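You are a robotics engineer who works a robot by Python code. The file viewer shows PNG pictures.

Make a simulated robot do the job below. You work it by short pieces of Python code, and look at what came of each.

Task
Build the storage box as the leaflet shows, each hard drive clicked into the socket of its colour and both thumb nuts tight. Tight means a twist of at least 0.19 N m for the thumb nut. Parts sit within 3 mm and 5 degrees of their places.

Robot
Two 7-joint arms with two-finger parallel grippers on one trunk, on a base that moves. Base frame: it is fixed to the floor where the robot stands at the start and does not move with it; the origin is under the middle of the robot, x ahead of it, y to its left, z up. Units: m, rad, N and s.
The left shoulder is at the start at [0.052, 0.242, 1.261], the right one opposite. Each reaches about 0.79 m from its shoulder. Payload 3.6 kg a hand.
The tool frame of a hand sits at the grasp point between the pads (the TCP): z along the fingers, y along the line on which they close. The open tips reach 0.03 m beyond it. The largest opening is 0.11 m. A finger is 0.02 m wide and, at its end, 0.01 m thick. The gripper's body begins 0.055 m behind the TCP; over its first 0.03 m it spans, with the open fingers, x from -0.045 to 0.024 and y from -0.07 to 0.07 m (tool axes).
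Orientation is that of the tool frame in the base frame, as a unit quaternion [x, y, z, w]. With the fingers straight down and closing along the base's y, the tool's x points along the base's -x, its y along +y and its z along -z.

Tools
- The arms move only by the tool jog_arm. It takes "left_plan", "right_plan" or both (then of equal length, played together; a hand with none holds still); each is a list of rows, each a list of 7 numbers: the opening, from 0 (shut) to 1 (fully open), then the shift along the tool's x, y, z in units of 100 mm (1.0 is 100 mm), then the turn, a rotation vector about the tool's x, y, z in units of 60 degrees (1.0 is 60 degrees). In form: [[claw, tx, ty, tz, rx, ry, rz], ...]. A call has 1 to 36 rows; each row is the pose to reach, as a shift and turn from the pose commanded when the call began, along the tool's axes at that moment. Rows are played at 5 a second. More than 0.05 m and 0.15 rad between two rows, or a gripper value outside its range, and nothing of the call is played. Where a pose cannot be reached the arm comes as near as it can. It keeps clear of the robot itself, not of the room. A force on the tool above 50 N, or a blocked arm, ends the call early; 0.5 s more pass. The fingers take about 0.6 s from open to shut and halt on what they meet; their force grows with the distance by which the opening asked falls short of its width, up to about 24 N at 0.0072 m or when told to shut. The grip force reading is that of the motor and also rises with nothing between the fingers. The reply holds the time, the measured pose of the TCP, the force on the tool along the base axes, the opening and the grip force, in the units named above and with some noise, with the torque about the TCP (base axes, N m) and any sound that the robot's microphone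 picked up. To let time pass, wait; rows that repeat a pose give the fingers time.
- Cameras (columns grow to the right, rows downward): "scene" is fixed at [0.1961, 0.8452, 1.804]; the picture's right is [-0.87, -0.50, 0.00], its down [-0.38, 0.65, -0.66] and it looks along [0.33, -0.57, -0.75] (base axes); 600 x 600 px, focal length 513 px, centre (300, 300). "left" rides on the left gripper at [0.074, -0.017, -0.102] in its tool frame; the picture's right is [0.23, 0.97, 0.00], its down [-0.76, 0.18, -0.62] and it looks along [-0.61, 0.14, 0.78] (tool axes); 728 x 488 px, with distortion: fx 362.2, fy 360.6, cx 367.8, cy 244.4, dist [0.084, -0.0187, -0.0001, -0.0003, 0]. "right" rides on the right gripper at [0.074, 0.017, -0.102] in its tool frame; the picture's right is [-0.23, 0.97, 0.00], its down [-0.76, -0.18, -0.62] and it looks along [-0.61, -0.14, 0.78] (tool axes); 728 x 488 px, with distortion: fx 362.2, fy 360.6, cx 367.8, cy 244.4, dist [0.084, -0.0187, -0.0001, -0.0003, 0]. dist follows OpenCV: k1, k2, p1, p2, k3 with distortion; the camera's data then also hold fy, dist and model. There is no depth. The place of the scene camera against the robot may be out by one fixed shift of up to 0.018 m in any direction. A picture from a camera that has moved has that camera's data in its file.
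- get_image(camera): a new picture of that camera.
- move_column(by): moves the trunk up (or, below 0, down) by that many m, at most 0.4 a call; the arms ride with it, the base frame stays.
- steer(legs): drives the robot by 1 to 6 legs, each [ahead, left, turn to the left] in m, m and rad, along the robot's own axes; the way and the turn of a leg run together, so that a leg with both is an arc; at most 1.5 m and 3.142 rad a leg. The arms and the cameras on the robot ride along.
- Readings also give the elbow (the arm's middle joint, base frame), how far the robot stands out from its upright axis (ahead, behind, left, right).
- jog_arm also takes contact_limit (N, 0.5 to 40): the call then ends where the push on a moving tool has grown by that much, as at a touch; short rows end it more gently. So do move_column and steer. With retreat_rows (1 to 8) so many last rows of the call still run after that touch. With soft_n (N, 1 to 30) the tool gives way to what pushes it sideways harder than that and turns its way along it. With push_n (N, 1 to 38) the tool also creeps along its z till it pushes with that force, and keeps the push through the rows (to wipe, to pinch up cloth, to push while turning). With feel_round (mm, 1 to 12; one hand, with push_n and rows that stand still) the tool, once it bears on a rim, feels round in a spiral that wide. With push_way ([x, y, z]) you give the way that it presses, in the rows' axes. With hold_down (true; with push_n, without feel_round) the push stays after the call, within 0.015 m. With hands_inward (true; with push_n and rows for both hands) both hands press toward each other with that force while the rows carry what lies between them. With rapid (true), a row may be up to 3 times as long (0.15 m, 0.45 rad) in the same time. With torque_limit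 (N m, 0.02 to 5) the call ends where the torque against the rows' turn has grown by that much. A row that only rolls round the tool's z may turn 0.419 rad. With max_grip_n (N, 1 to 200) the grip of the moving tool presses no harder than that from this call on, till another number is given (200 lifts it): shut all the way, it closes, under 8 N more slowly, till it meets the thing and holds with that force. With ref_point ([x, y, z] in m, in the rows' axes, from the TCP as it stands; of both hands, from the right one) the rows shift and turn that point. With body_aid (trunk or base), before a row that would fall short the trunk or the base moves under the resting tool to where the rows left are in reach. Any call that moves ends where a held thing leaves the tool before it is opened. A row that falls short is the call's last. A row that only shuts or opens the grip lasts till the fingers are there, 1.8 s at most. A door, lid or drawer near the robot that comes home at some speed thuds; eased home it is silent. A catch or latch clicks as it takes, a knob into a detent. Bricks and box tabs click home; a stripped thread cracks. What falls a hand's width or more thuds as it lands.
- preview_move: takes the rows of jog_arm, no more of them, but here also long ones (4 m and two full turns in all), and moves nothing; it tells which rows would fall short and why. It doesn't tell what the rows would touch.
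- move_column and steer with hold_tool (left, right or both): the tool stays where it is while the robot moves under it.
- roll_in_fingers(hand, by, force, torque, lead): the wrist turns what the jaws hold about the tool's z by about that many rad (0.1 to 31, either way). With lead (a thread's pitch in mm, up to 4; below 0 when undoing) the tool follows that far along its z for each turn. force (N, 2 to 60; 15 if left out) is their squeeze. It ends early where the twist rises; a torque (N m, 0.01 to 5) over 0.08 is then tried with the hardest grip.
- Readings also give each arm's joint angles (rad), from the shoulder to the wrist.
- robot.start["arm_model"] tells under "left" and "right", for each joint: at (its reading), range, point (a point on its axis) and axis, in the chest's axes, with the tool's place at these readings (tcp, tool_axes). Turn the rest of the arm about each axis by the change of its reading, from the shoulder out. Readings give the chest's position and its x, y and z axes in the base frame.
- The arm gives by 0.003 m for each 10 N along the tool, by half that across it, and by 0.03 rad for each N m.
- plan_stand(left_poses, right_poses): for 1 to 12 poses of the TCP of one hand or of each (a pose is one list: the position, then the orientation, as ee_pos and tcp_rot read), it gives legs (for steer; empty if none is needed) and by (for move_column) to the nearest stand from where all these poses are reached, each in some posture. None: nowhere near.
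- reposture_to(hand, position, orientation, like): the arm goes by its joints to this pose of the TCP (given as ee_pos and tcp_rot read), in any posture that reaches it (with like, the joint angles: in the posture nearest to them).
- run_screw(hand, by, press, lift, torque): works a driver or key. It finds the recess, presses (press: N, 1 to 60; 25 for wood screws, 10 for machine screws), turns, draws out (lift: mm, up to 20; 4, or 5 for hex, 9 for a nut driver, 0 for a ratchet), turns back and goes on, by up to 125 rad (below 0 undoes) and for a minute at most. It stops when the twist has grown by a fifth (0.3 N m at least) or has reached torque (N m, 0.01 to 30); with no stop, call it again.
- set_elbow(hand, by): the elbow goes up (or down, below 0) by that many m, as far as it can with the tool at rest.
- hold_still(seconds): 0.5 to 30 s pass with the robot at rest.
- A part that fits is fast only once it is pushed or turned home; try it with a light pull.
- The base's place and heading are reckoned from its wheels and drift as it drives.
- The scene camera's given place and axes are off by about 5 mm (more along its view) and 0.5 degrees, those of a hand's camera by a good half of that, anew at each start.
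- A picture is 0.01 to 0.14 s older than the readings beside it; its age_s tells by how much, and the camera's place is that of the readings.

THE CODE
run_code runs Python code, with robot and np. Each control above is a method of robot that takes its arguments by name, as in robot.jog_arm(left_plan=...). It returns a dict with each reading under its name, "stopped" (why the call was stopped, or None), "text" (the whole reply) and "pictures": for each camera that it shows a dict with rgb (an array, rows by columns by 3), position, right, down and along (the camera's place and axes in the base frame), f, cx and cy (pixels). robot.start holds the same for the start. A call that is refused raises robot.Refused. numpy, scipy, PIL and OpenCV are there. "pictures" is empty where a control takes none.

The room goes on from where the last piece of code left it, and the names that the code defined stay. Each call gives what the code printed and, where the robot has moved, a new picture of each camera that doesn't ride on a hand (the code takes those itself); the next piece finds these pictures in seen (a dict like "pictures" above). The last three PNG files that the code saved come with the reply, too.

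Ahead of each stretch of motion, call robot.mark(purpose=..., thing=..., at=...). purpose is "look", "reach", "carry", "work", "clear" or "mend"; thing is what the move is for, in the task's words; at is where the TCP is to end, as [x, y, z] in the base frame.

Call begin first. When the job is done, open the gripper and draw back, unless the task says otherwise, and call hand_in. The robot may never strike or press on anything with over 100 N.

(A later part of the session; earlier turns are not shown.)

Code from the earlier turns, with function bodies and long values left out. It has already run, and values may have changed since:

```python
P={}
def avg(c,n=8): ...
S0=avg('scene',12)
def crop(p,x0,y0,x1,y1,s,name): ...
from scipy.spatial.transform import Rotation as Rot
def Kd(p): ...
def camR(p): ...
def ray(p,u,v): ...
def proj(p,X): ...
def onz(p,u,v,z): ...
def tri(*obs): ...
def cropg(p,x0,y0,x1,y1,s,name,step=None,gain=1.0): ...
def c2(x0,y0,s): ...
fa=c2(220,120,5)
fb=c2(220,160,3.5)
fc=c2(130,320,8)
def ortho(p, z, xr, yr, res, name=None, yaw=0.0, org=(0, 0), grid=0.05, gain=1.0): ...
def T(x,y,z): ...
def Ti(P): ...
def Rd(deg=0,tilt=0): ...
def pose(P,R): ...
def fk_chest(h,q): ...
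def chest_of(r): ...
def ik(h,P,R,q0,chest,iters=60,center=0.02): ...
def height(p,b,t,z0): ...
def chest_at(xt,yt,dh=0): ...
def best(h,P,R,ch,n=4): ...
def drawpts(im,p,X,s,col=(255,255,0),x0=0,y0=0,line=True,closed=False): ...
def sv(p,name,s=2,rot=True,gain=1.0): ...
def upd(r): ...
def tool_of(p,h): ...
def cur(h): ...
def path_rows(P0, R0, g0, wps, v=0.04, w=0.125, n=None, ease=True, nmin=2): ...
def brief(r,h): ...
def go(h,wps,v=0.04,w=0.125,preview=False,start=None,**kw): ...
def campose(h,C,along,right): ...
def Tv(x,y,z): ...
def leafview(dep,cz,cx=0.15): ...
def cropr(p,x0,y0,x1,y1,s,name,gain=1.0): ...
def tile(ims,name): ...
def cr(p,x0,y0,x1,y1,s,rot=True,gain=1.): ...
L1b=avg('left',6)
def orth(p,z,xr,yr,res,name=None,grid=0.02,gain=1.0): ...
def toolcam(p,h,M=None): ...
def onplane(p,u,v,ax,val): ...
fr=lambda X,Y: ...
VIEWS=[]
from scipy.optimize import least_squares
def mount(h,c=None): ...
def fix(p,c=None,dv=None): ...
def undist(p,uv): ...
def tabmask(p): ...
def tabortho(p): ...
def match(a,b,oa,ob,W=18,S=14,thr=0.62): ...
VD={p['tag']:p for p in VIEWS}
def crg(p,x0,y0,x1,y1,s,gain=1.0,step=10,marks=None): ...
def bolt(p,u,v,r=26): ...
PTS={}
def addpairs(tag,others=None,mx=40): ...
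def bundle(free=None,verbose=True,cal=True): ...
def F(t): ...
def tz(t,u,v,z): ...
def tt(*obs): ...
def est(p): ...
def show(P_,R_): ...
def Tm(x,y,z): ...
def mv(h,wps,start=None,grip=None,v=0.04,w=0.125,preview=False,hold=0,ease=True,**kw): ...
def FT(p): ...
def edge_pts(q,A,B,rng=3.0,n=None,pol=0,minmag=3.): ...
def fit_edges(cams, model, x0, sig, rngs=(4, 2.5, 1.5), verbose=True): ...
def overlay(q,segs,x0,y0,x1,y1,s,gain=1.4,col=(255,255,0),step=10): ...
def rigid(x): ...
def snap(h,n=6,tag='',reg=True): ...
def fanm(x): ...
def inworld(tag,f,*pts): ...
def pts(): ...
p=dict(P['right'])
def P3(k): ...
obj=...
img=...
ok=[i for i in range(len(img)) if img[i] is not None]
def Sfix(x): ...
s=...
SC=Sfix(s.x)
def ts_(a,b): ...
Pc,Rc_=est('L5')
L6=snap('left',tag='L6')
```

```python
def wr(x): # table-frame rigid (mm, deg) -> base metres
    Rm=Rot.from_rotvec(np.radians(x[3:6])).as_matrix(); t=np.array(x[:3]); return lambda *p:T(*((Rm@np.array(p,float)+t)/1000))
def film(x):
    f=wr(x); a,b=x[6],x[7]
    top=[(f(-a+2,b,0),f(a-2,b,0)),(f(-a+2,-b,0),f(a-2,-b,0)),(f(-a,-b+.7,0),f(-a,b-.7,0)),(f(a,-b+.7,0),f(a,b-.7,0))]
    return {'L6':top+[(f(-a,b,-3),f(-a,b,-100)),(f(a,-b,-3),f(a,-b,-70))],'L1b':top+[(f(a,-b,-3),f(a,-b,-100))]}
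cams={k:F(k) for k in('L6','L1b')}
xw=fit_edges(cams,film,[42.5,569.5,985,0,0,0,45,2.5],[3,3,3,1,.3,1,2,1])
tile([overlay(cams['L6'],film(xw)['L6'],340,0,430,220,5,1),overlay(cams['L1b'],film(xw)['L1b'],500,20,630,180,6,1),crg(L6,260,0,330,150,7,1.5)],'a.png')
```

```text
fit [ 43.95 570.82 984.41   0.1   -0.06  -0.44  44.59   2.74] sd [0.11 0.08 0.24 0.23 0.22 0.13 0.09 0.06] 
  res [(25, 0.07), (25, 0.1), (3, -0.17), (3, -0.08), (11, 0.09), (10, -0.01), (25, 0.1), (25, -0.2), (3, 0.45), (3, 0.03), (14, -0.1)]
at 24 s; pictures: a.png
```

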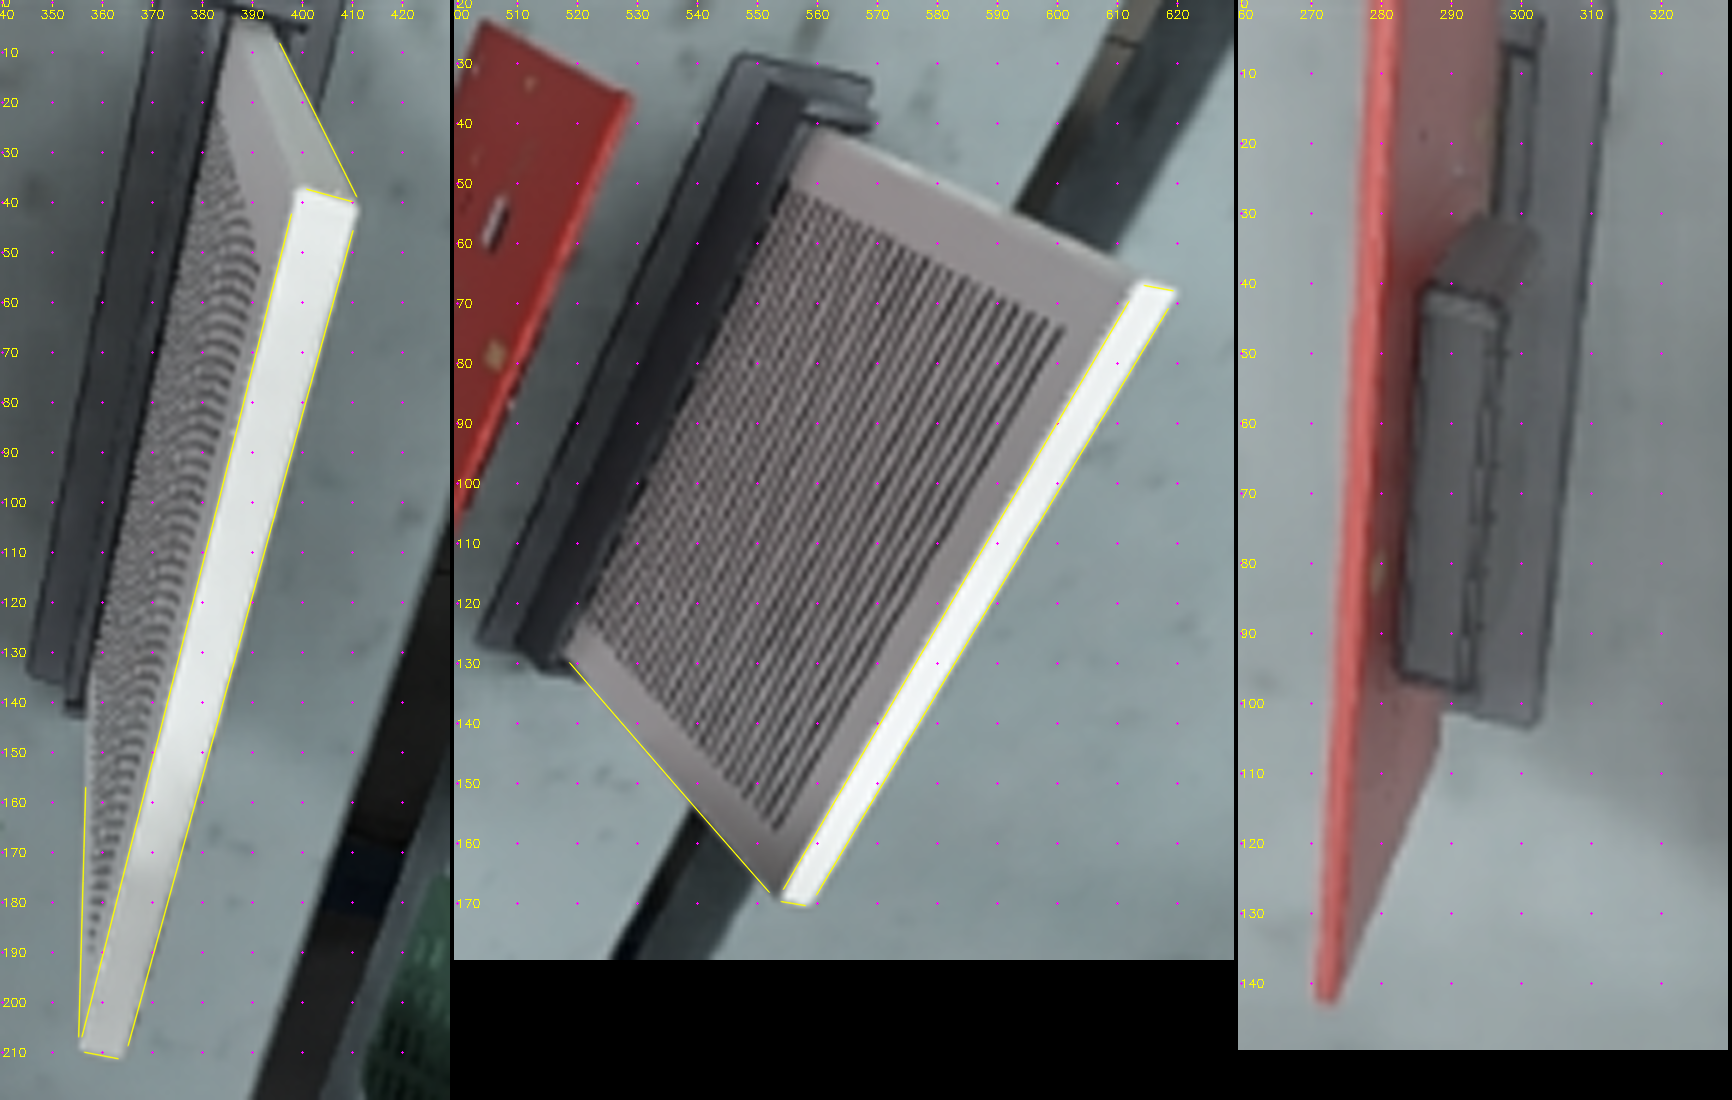

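```python
r=mv('left',[(Tm(44,570.8,1030),Rd(-0.3),0.28),(Tm(44,570.8,987),Rd(-0.3),0.2)],start=est('L6'),grip=0.0,v=0.03)
L7=snap('left',tag='L7'); print(addpairs('L7')); bundle(free=['L7'],cal=False); print(show(*est('L7')))
def filt(x):
    f=rigid(x); a,b,H=44.6,2.7,x[6]
    return {'t':[(f(a-2,b,0),f(14,b,0)),(f(a-2,-b,0),f(14,-b,0)),(f(a,-b+.7,0),f(a,b-.7,0)),(f(a,b,3),f(a,b,H-20)),(f(-20,b,0),f(-35,b,0)),(f(-20,-b,0),f(-35,-b,0))]}
xf=fit_edges({'t':FT('L7')},filt,[0,0,2.6,0,0,0,122],[2,1,1,1,1,1,3],rngs=(3,2,1.5))
tile([overlay(FT('L7'),filt(xf)['t'],320,0,450,310,4)],'a.png')
```

```text
t=25.7 left T=[ 43.7545 571.7166 986.3   ] ypr=[-0.1  0.4  0.1] F=[0.3, 0.6, -0.4] M=[0.0, 0.02, 0.0] w=0.0052 gf=23.5 q=[1.136, 1.587, -1.335, 1.545, 2.035, -1.536, 0.456] stopped=None
   >> left joints allow a turn about the tool's z of: [3.316, -2.443]
{'L1': 21, 'L1b': 23, 'L0': 3, 'L6': 22}
  L7 [ 0.44  0.05 -0.07  0.03 -0.03 -0.05] sd [0.24 0.2  0.37 0.07 0.07 0.05]
{'dv': 0.42}
(array([ 43.36, 570.59, 987.26]), array([-0.28,  0.27,  0.07]))
fit [ -0.69  -0.44   2.38  -0.07  -0.21   0.6  122.  ] sd [0.25 0.17 0.82 0.66 0.69 0.15 3.  ] 
  res [(25, 0.2), (25, 0.09), (4, 0.04), (23, 0.08), (3, 1.27), (1, -0.12)]
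at 26 s; pictures: scene, a.png
```

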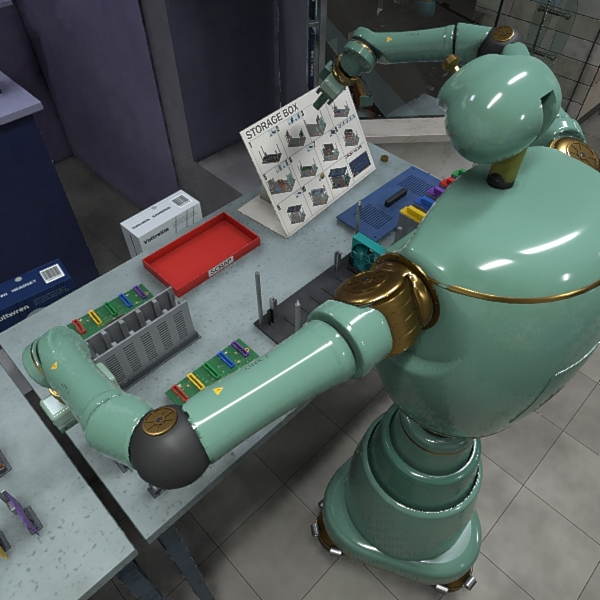

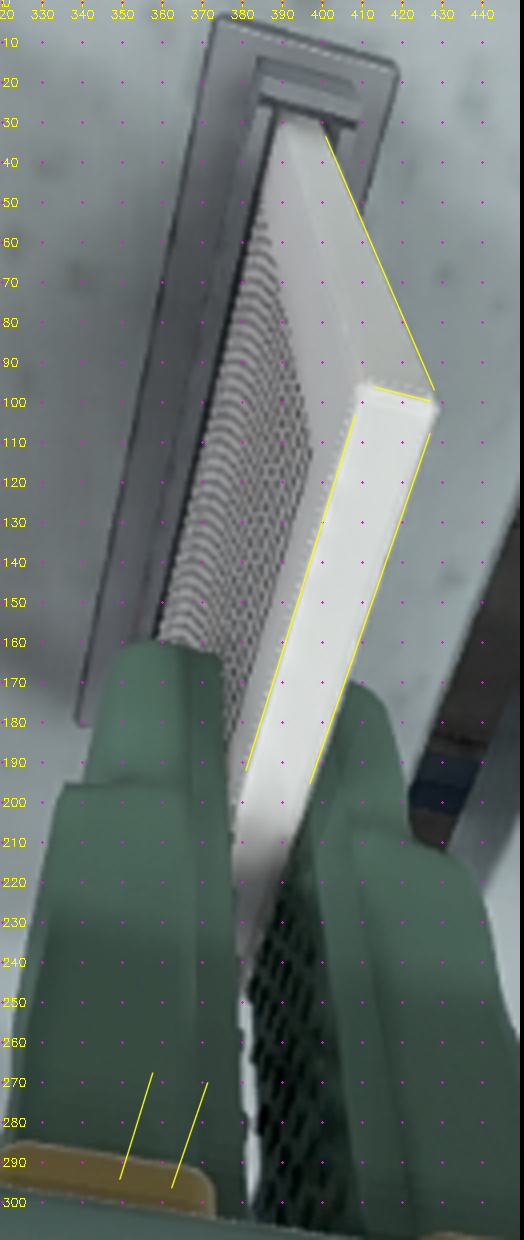

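```python
Pc,Rc_=est('L7'); c=Ti(Pc)*1000
robot.mark(purpose='carry',thing='filter',at=Tm(12.3,147.3,997).tolist())
r=mv('left',[(Tm(c[0],c[1],1005),Rc_,0),(Tm(c[0],c[1],1040),Rc_,0),(Tm(38,530,1088),Rd(-0.2),0),(Tm(14,330,1088),Rd(-0.15),0),(Tm(11.8,205,1075),Rd(-0.15),0),(Tm(11.7,147.3,1056),Rd(-0.15),0)],start=(Pc,Rc_),v=0.04)
L8=snap('left',tag='L8'); print(addpairs('L8')); bundle(); print(show(*est('L8')))
sv(L8,'a.png',2.5,rot=False,gain=1.5)
tile([crg(L8,360,0,440,110,10,1.6)],'b.png')
```

```text
t=29.0 left T=[  13.0767  148.375  1057.    ] ypr=[-0.1 -0.1 -0.2] F=[0.2, 0.5, -0.1] M=[0.02, -0.04, 0.04] w=0.0052 gf=23.9 q=[1.452, 0.834, -1.401, 2.311, 2.168, -2.058, 2.203] stopped=None
   >> left joints allow a turn about the tool's z of: [5.585, -0.873]
{'L1': 32, 'L1b': 37, 'R1': 40, 'L2': 40, 'L3': 7, 'L4': 15, 'L0': 26, 'L6': 7, 'L7': 7}
left [-3.2  -4.68  1.73 -0.47 -0.06 -0.08] sd [0.33 0.15 0.61 0.03 0.05 0.04]
right [ 1.07 -1.21 -0.99 -0.17 -0.23  0.05] sd [0.36 0.16 0.63 0.05 0.07 0.06]
zt 0.8606 sd 0.0007 g [  9.73  29.99   0.93  23.05 -64.25  45.95  25.22]
  L5 [ 0.44  0.07  1.55 -0.    0.04  0.07] sd [0.36 0.41 0.35 0.05 0.05 0.05]
  L0 [-2.19 -0.31  0.27  0.11 -0.04  0.21] sd [0.79 0.68 0.79 0.06 0.12 0.06]
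  R0 [ 0.48 -1.07 -0.04  0.34 -0.16  0.09] sd [1.64 1.9  1.95 0.25 0.37 0.19]
  L6 [-1.06 -0.23 -0.11 -0.01  0.06 -0.08] sd [0.39 0.41 0.4  0.06 0.07 0.05]
  L7 [ 0.42  0.03 -0.15  0.03 -0.02 -0.04] sd [0.39 0.41 0.42 0.07 0.07 0.06]
  L8 [-0.73 -0.9   0.33  0.03 -0.03 -0.06] sd [0.3  0.31 0.29 0.04 0.06 0.04]
{('L4', 'L8'): 1.18, 'dv': 0.72, 'grip': 0.39}
(array([  12.4 ,  148.17, 1057.46]), array([-0.09, -0.31, -0.09]))
at 29 s; pictures: scene, a.png, b.png
```

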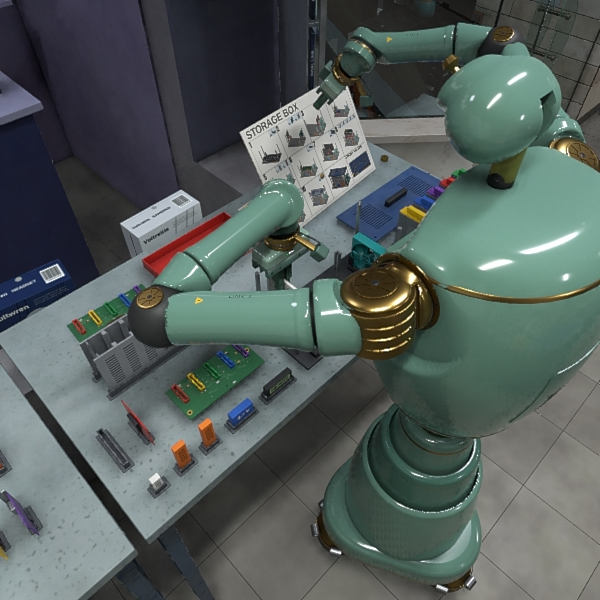

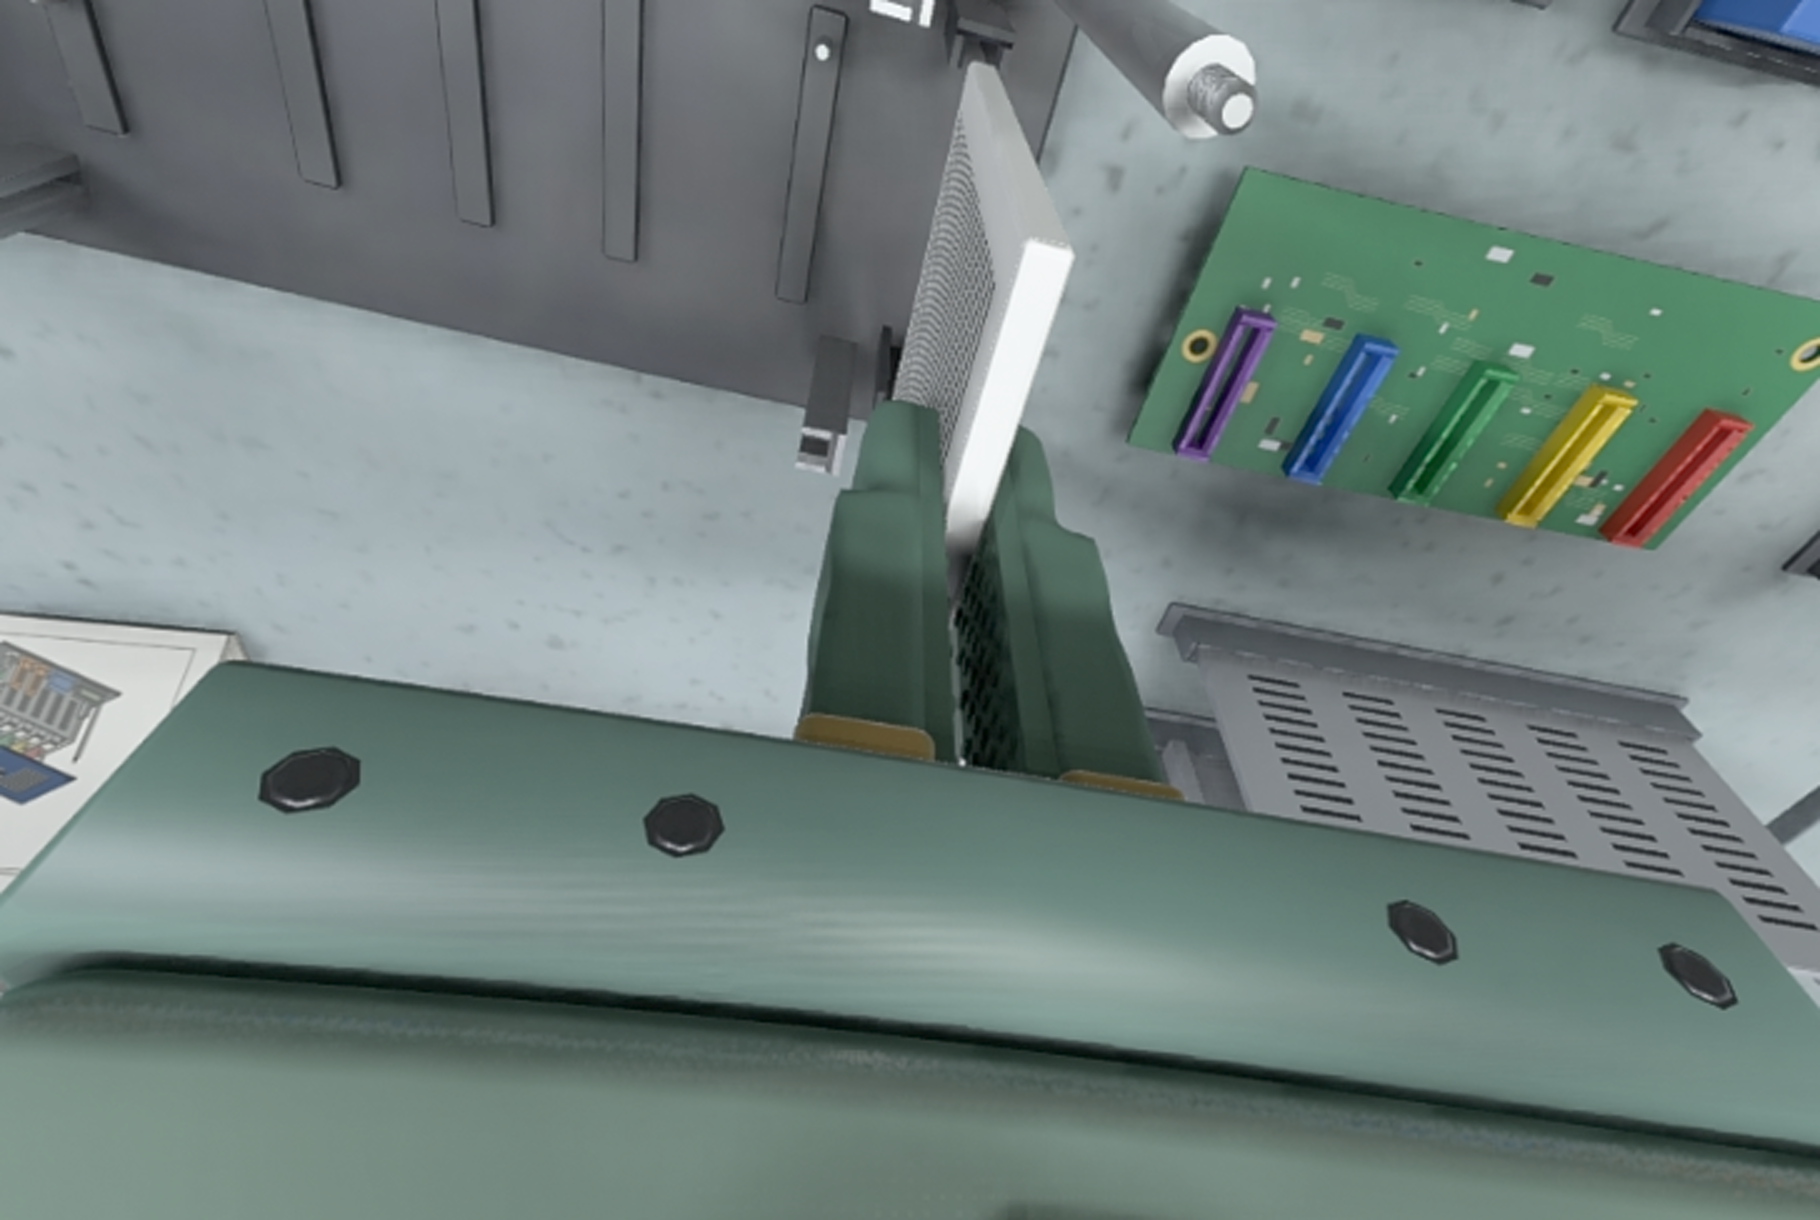

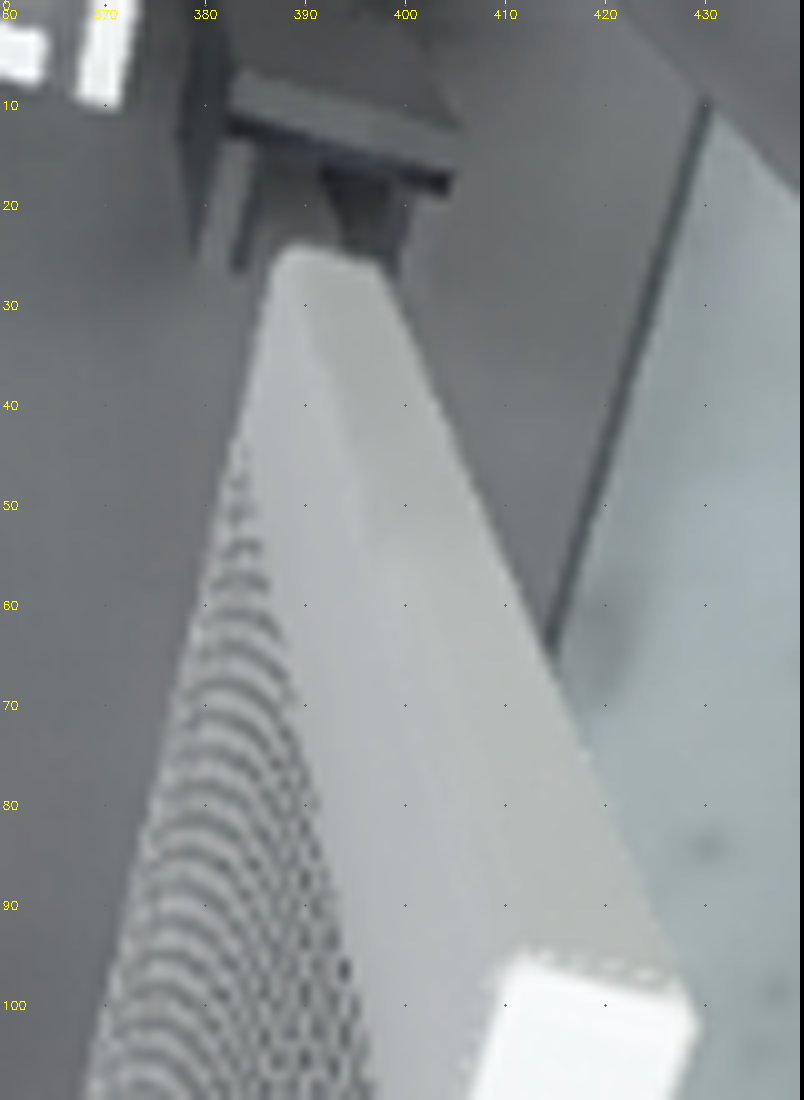

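```python
def filt(x):
    f=rigid(x); a,b,H=45,3,x[6]
    return {'t':[(f(a-2,b-.3,0),f(14,b-.3,0)),(f(a-2,-b+.3,0),f(14,-b+.3,0)),(f(a-.3,-b+.7,0),f(a-.3,b-.7,0)),(f(a,b,3),f(a,b,H-3)),(f(a,-b+1,H),f(a,b-1,H)),(f(a-3,-b,H),f(-35,-b,H))]}
xf=fit_edges({'t':FT('L8')},filt,[-0.6,0,2.8,0,0,0,120],[2,1,1,1,1,1,2],rngs=(3,2,1.5))
print(inworld('L8',rigid(xf),(45,3,xf[6]),(45,-3,xf[6]),(-45,3,xf[6]),(-45,-3,xf[6]),(0,0,xf[6])))
print('channel',tz('L8',383,6.3,.919),tz('L8',405.5,12.6,.919),tz('L8',382.2,10.8,.919),tz('L8',404.8,17,.919),tz('L8',379.3,26,.919))
print('pinL',tz('L8',328.8,20.2,.8854))
tile([overlay(FT('L8'),filt(xf)['t'],340,0,450,230,5),orth(F('L8'),0.919,(-0.05,-0.01),(0.13,0.17),0.00007,None,grid=0.005,gain=2),orth(F('R1'),0.919,(-0.05,-0.01),(0.13,0.17),0.00007,None,grid=0.005,gain=2)],'a.png')
tile([orth(F(k),0.919,(0.04,0.075),(0.13,0.17),0.00007,None,grid=0.005,gain=2) for k in ('L1b','L2','L3')],'b.png')
```

```text
fit [ -0.72   0.21   2.43   0.25  -0.27  -0.28 120.65] sd [0.21 0.2  0.83 0.12 0.12 0.2  1.96] 
  res [(25, 0.19), (25, -0.13), (5, 0.02), (19, 0.62), (3, 0.13), (25, 0.33)]
[[-30.65 150.52 933.92]
 [-30.63 144.52 933.95]
 [ 59.34 150.81 934.83]
 [ 59.36 144.81 934.86]
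 [ 14.36 147.66 934.39]]
channel [-35.6 141.9 919. ] [-35.6 154.6 919. ] [-33.6 142.  919. ] [-33.7 154.8 919. ] [-26.5 142.2 919. ]
pinL [-17.6 112.6 885.4]
at 29 s; pictures: a.png, b.png
```

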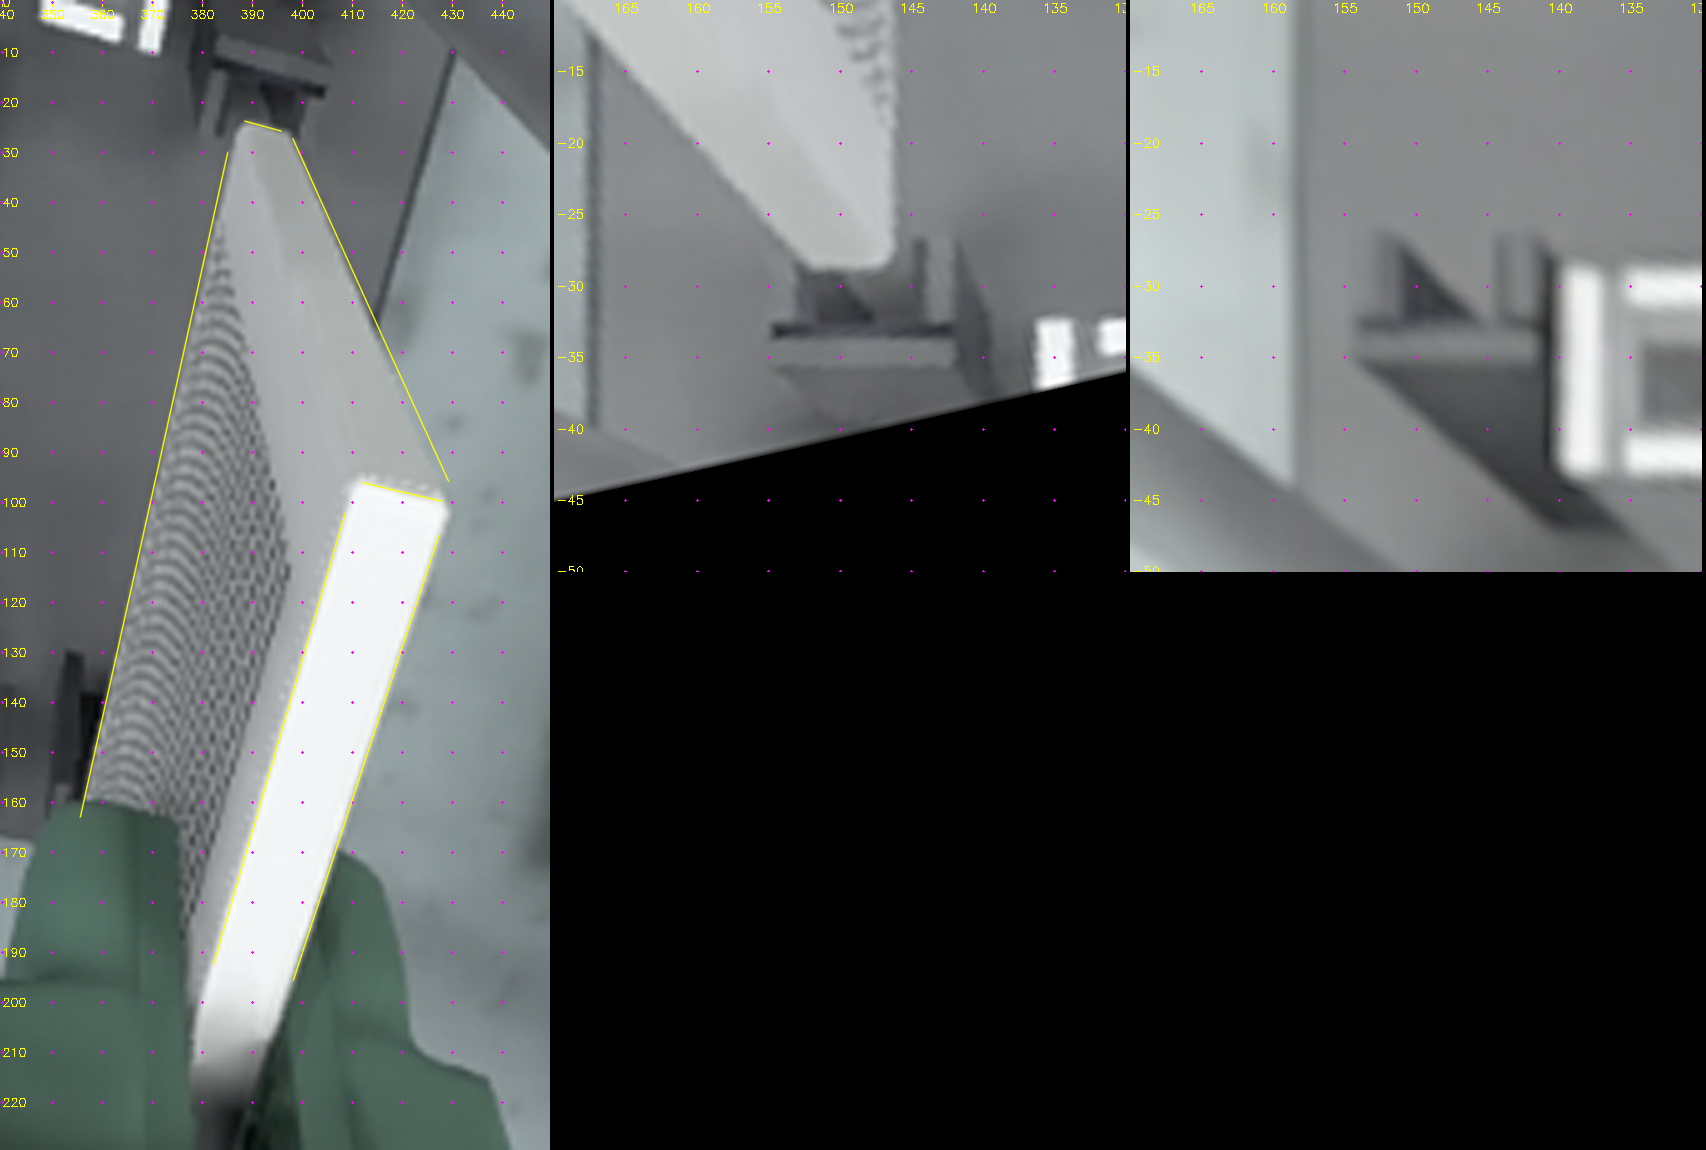

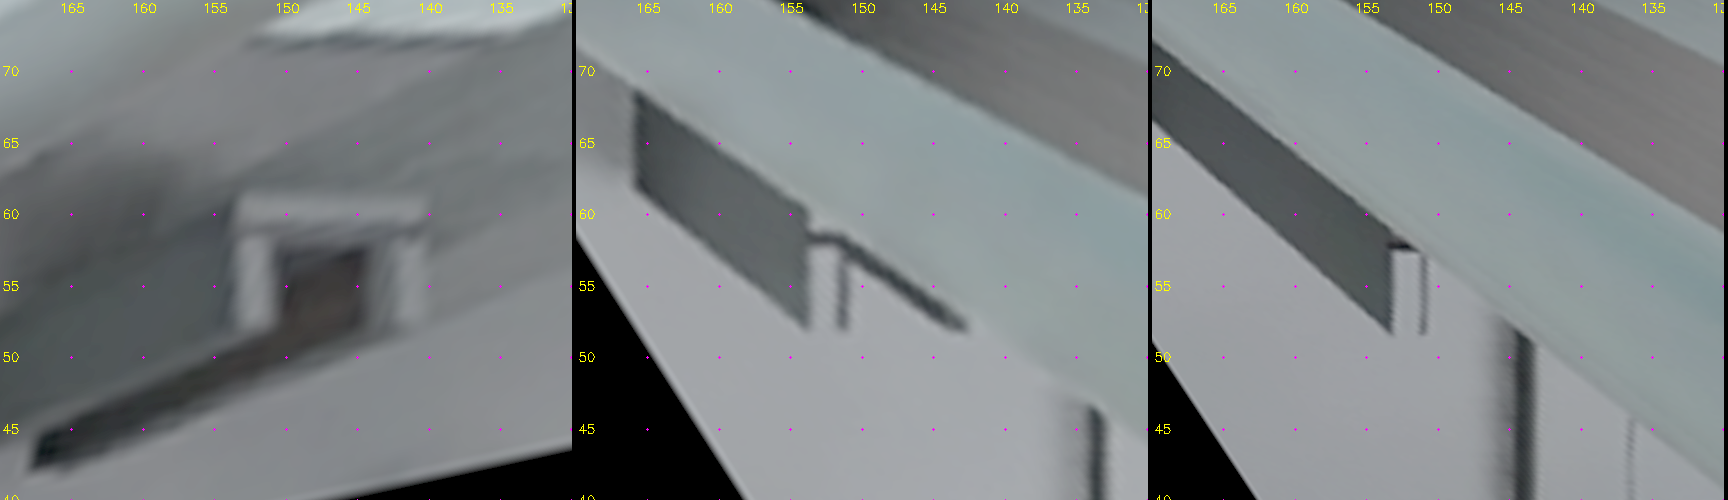

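```python
def place_pose(xf,ref,pos,deg):
    # tool pose that puts part point ref (part mm, tool-like axes) at table pos (mm), part axes = Rd(deg)
    Rp=Rot.from_rotvec(np.radians(xf[3:6])); Rt=Rd(deg)*Rp.inv()
    return Tm(*pos)-Rt.apply(rigid(xf)(*ref)),Rt
xf[5]=-0.1
A=place_pose(xf,(0,0,xf[6]),(12.85,148.05,925),-0.3); B_=place_pose(xf,(0,0,xf[6]),(12.85,148.05,870.5),-0.3)
print(show(*A),show(*B_))
r=mv('left',[(*A,0),(*B_,0)],start=est('L8'),v=0.008,contact_limit=6)
L9=snap('left',tag='L9'); print(addpairs('L9')); bundle(free=['L9'],cal=False); print(show(*est('L9')))
sv(L9,'a.png',2,rot=False,gain=1.5)
print(inworld('L9',rigid(xf),(0,0,xf[6])))
```

```text
(array([  12.14,  147.83, 1048.08]), array([-0.4 ,  0.27,  0.25])) (array([ 12.14, 147.83, 993.58]), array([-0.4 ,  0.27,  0.25]))
t=32.5 left T=[ 12.9594 148.034  993.5   ] ypr=[-0.1  0.4  0.2] F=[0.0, 1.5, 1.6] M=[0.04, 0.0, 0.0] w=0.0052 gf=24.4 q=[1.267, 0.822, -1.421, 2.267, 1.946, -2.002, 2.129] stopped=stopped in row 9 (left hand): the force on the tool changed by as much as was asked; the commanded pose now lies on the row's line, as far along as the tool got
   >> left joints allow a turn about the tool's z of: [5.585, -0.873] | stopped in row 9 (left hand): the force on the tool changed by as much as was asked; the commanded pose now lies on the row's line, as far along as the tool got
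{'L1': 19, 'L1b': 20, 'R1': 40, 'L2': 7, 'L3': 7, 'L4': 11, 'L0': 21, 'L6': 8, 'L7': 8, 'L8': 40}
  L9 [-0.55 -0.51  0.54 -0.02  0.02 -0.  ] sd [0.15 0.15 0.14 0.02 0.06 0.02]
{'dv': 0.57}
(array([ 12.46, 147.7 , 994.41]), array([-0.13,  0.24,  0.15]))
[[ 13.24 147.71 871.33]]
at 33 s; pictures: scene, a.png
```

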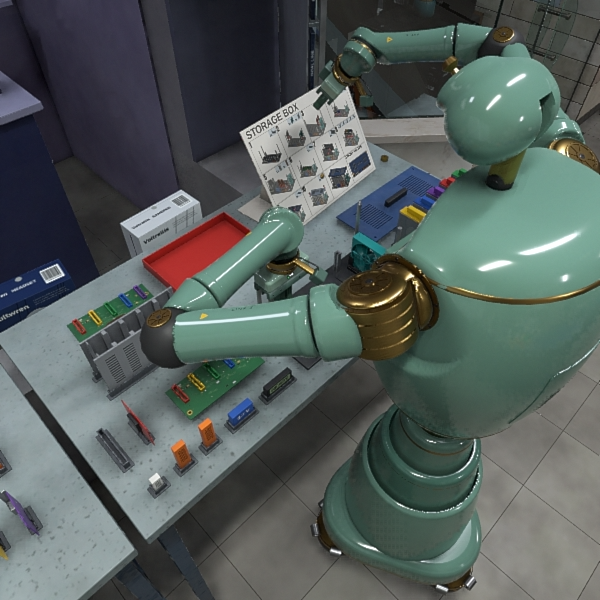

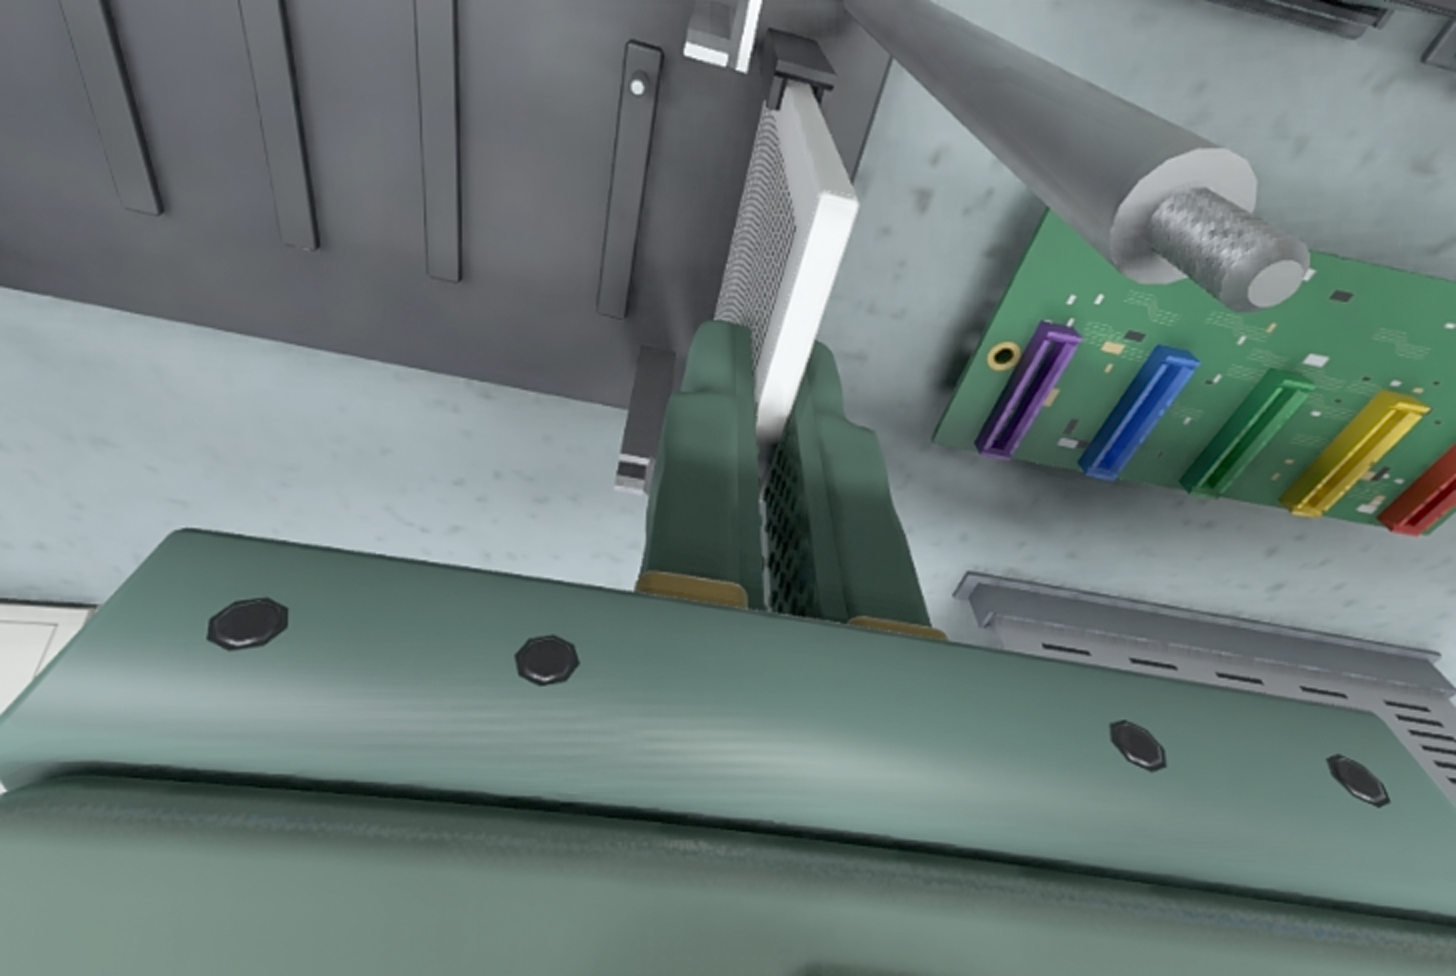

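```python
Pc,Rc_=est('L9'); c=Ti(Pc)*1000
robot.mark(purpose='clear',thing='filter',at=(Pc+[0,0,0.05]).tolist())
r=mv('left',[],start=(Pc,Rc_),grip=0.2)
robot.mark(purpose='reach',thing='red card',at=Tm(41,510.5,955).tolist())
r=mv('left',[(Tm(c[0],c[1],1035),Rd(0),0.2),(Tm(14,215,1075),Rd(0),0.2),(Tm(34,430,1060),Rd(0),0.2),(Tm(40,510.5,1010),Rd(-0.3),0.2)],start=(Pc,Rc_),v=0.044)
L10=snap('left',tag='L10'); sv(L10,'a.png',2.5,rot=False,gain=1.2)
print(addpairs('L10')); bundle(); print(show(*est('L10')))
```

```text
t=33.1 left T=[ 11.8351 148.7729 993.1   ] ypr=[-0.1  0.4  0.3] F=[-0.8, -0.4, 0.1] M=[0.01, 0.01, 0.0] w=0.0222 gf=0.0 q=[1.265, 0.826, -1.421, 2.269, 1.944, -2.002, 2.128] stopped=None
   >> left joints allow a turn about the tool's z of: [5.585, -0.873]
t=36.0 left T=[  39.8407  511.761  1006.9   ] ypr=[-0.1  0.4  0.2] F=[-0.5, -0.2, -0.5] M=[0.02, 0.0, 0.01] w=0.0222 gf=0.3 q=[1.199, 1.614, -1.325, 1.782, 2.033, -1.63, 0.71] stopped=None
   >> left joints allow a turn about the tool's z of: [3.665, -2.269]
{'L1': 28, 'L1b': 35, 'R1': 3, 'L0': 3, 'L6': 26, 'L7': 20, 'L9': 6}
left [-3.12 -4.66  1.61 -0.46 -0.07 -0.07] sd [0.32 0.15 0.61 0.03 0.05 0.04]
right [ 1.15 -1.22 -1.1  -0.17 -0.23  0.05] sd [0.35 0.15 0.62 0.05 0.07 0.06]
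zt 0.8605 sd 0.0007 g [  9.74  30.     0.97  23.13 -64.37  45.94  25.21]
  R0 [ 0.42 -1.08  0.16  0.35 -0.14  0.08] sd [1.64 1.89 1.95 0.25 0.37 0.19]
  L6 [-1.04 -0.21 -0.35  0.02  0.07 -0.07] sd [0.36 0.37 0.38 0.06 0.06 0.04]
  L7 [ 0.42  0.06 -0.38  0.06 -0.02 -0.02] sd [0.36 0.37 0.4  0.06 0.07 0.05]
  L8 [-0.78 -0.96  0.19  0.04 -0.04 -0.04] sd [0.28 0.28 0.27 0.04 0.05 0.03]
  L9 [-0.56 -0.54  0.4  -0.01  0.02  0.01] sd [0.27 0.28 0.27 0.04 0.06 0.03]
  L10 [ 0.21  0.    0.48 -0.01 -0.01 -0.08] sd [0.34 0.33 0.35 0.06 0.07 0.04]
{'dv': 0.73, 'grip': 0.39}
(array([  39.68,  510.69, 1008.98]), array([-0.19,  0.33,  0.12]))
at 36 s; pictures: scene, a.png
```

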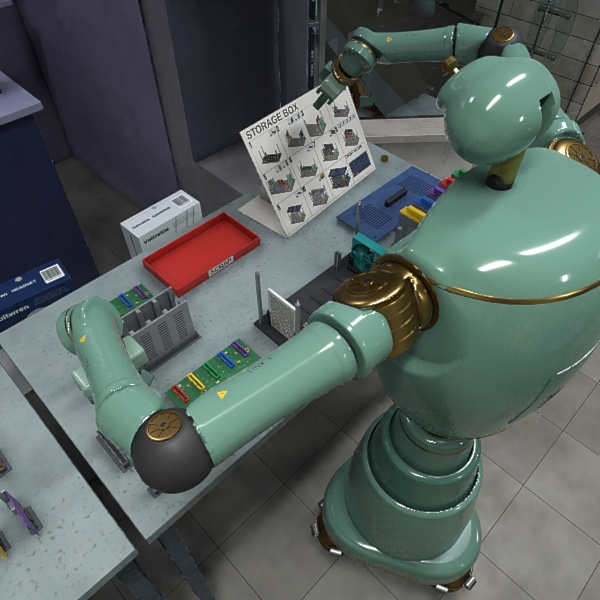

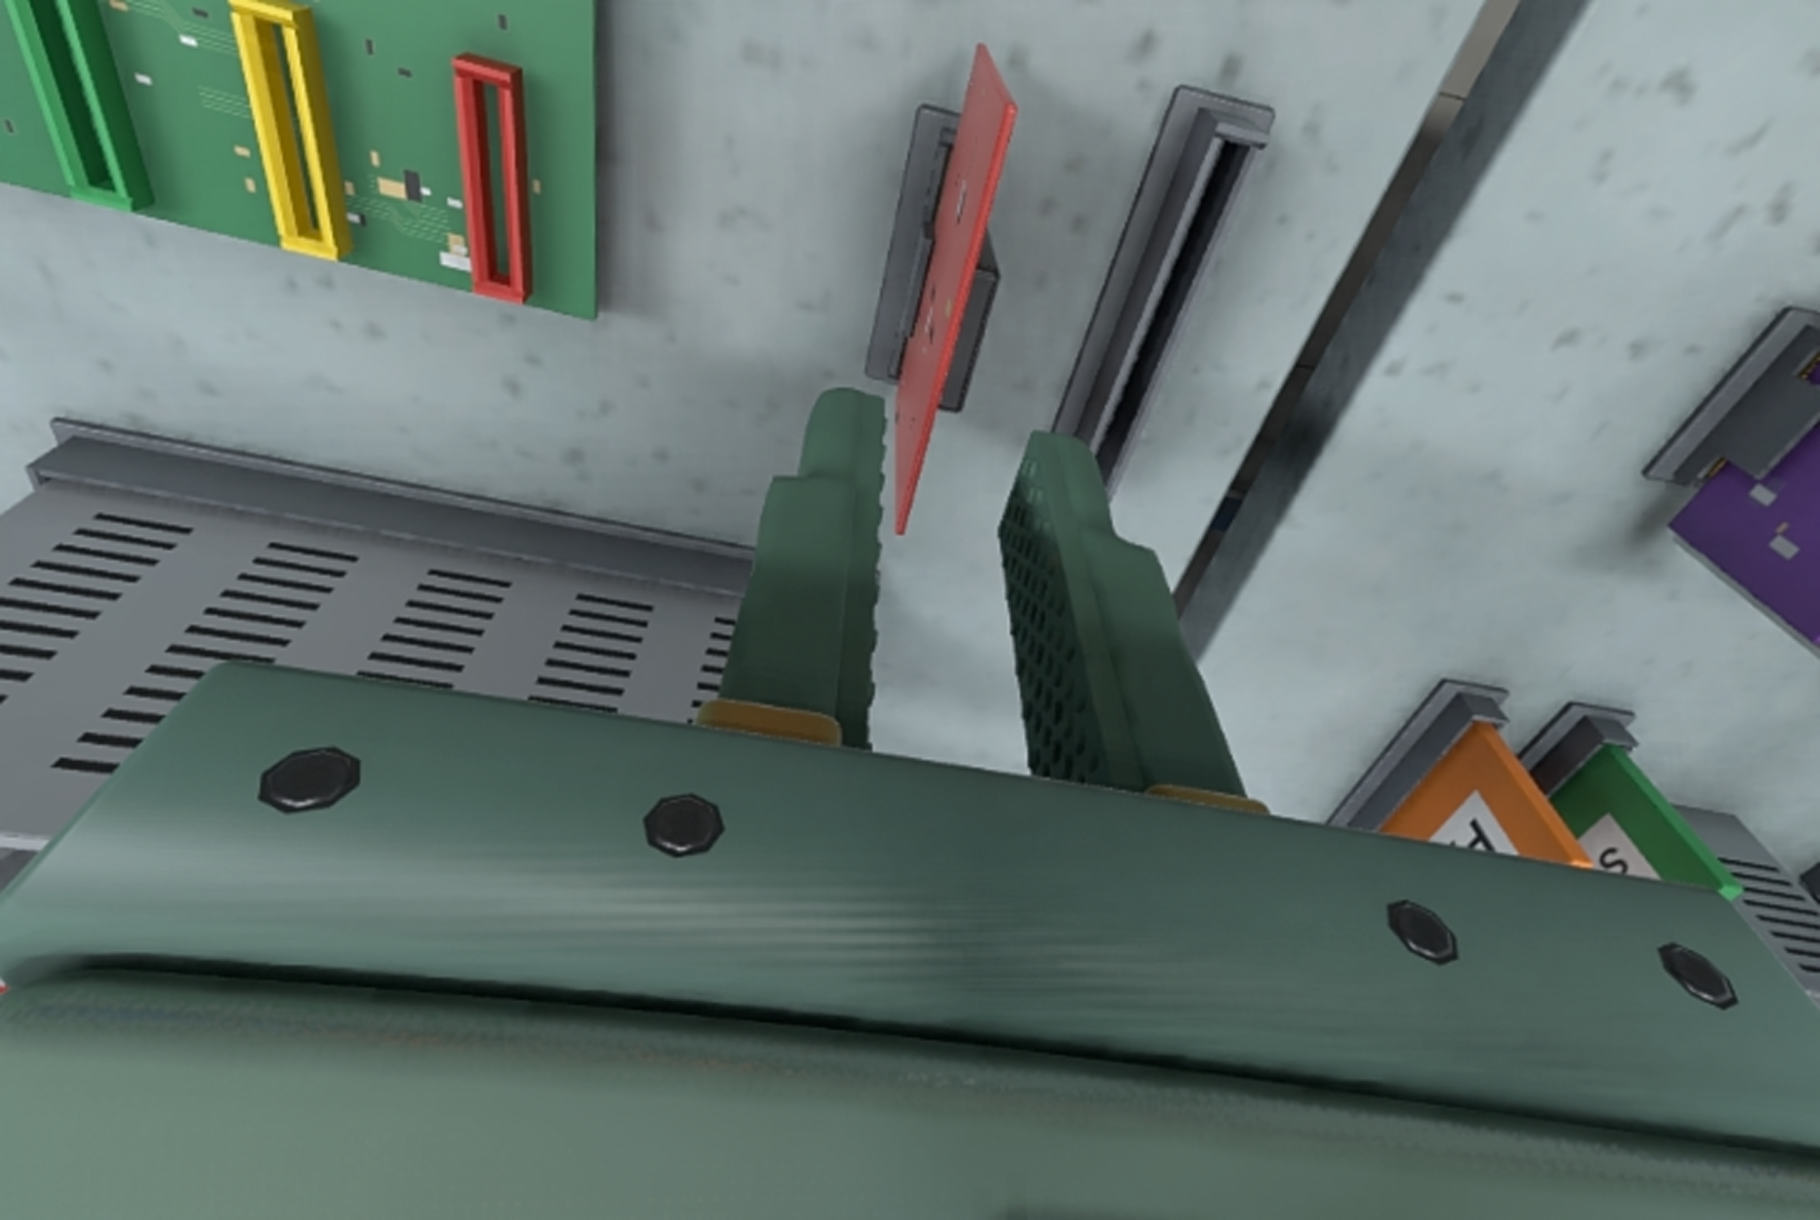

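```python
def cardm(x):
    f=wr(x); a,b,H=x[6],0.8,x[7]
    return {'L10':[(f(-a+2,b,0),f(a-2,b,0)),(f(-a+2,-b,0),f(a-2,-b,0)),(f(-a,b,-3),f(-a,b,-H+3)),(f(-a+2,-b,-H),f(-a+12,-b,-H)),(f(a,-b,-3),f(a,-b,-35))],
            'L6':[(f(-15,-b,0),f(a-2,-b,0)),(f(a,b,-10),f(a,b,-H+3))],
            'L1b':[(f(-a+2,b,0),f(a-2,b,0)),(f(-a,0,-3),f(-a,0,-H+3)),(f(a,-b,-3),f(a,-b,-H+3)),(f(-a+2,-b,-H),f(-a+14,-b,-H))]}
cams={k:F(k) for k in('L10','L6','L1b')}
xw=fit_edges(cams,cardm,[35.7,511,940.6,0,0,0,42.5,67],[3,3,3,2,.5,1,2,3])
tile([overlay(cams['L10'],cardm(xw)['L10'],335,5,420,220,5,1.2),overlay(cams['L1b'],cardm(xw)['L1b'],455,15,535,140,8,1.2),crg(L10,340,35,410,170,8,1.6)],'a.png')
print('chip',tt(('L6',297,42.5),('L10',399.7,110)),tt(('L6',293,98.3),('L10',384.3,164.3)))
print('stand',tz('L10',367.2,41.7,.8635),tz('L10',346,150.5,.8635),tz('L6',302.5,103.5,.8635))
```

```text
fit [ 36.46 511.65 939.66  -0.71   0.06  -0.08  42.84  66.64] sd [0.17 0.07 0.38 0.12 0.24 0.1  0.11 0.81] 
  res [(24, 0.5), (25, -0.59), (8, -0.08), (7, -0.08), (9, 0.17), (25, -0.03), (10, -0.09), (20, -0.08), (8, 0.11), (8, -0.11), (4, 0.08)]
chip (array([ 23.5, 520. , 926.1]), [0.3, 0.3]) (array([ 54.7, 520.3, 923.8]), [0.0, 0.0])
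stand [  9.2 500.7 863.5] [ 78.  501.  863.5] [ 77.5 521.2 863.5]
at 36 s; pictures: a.png
```

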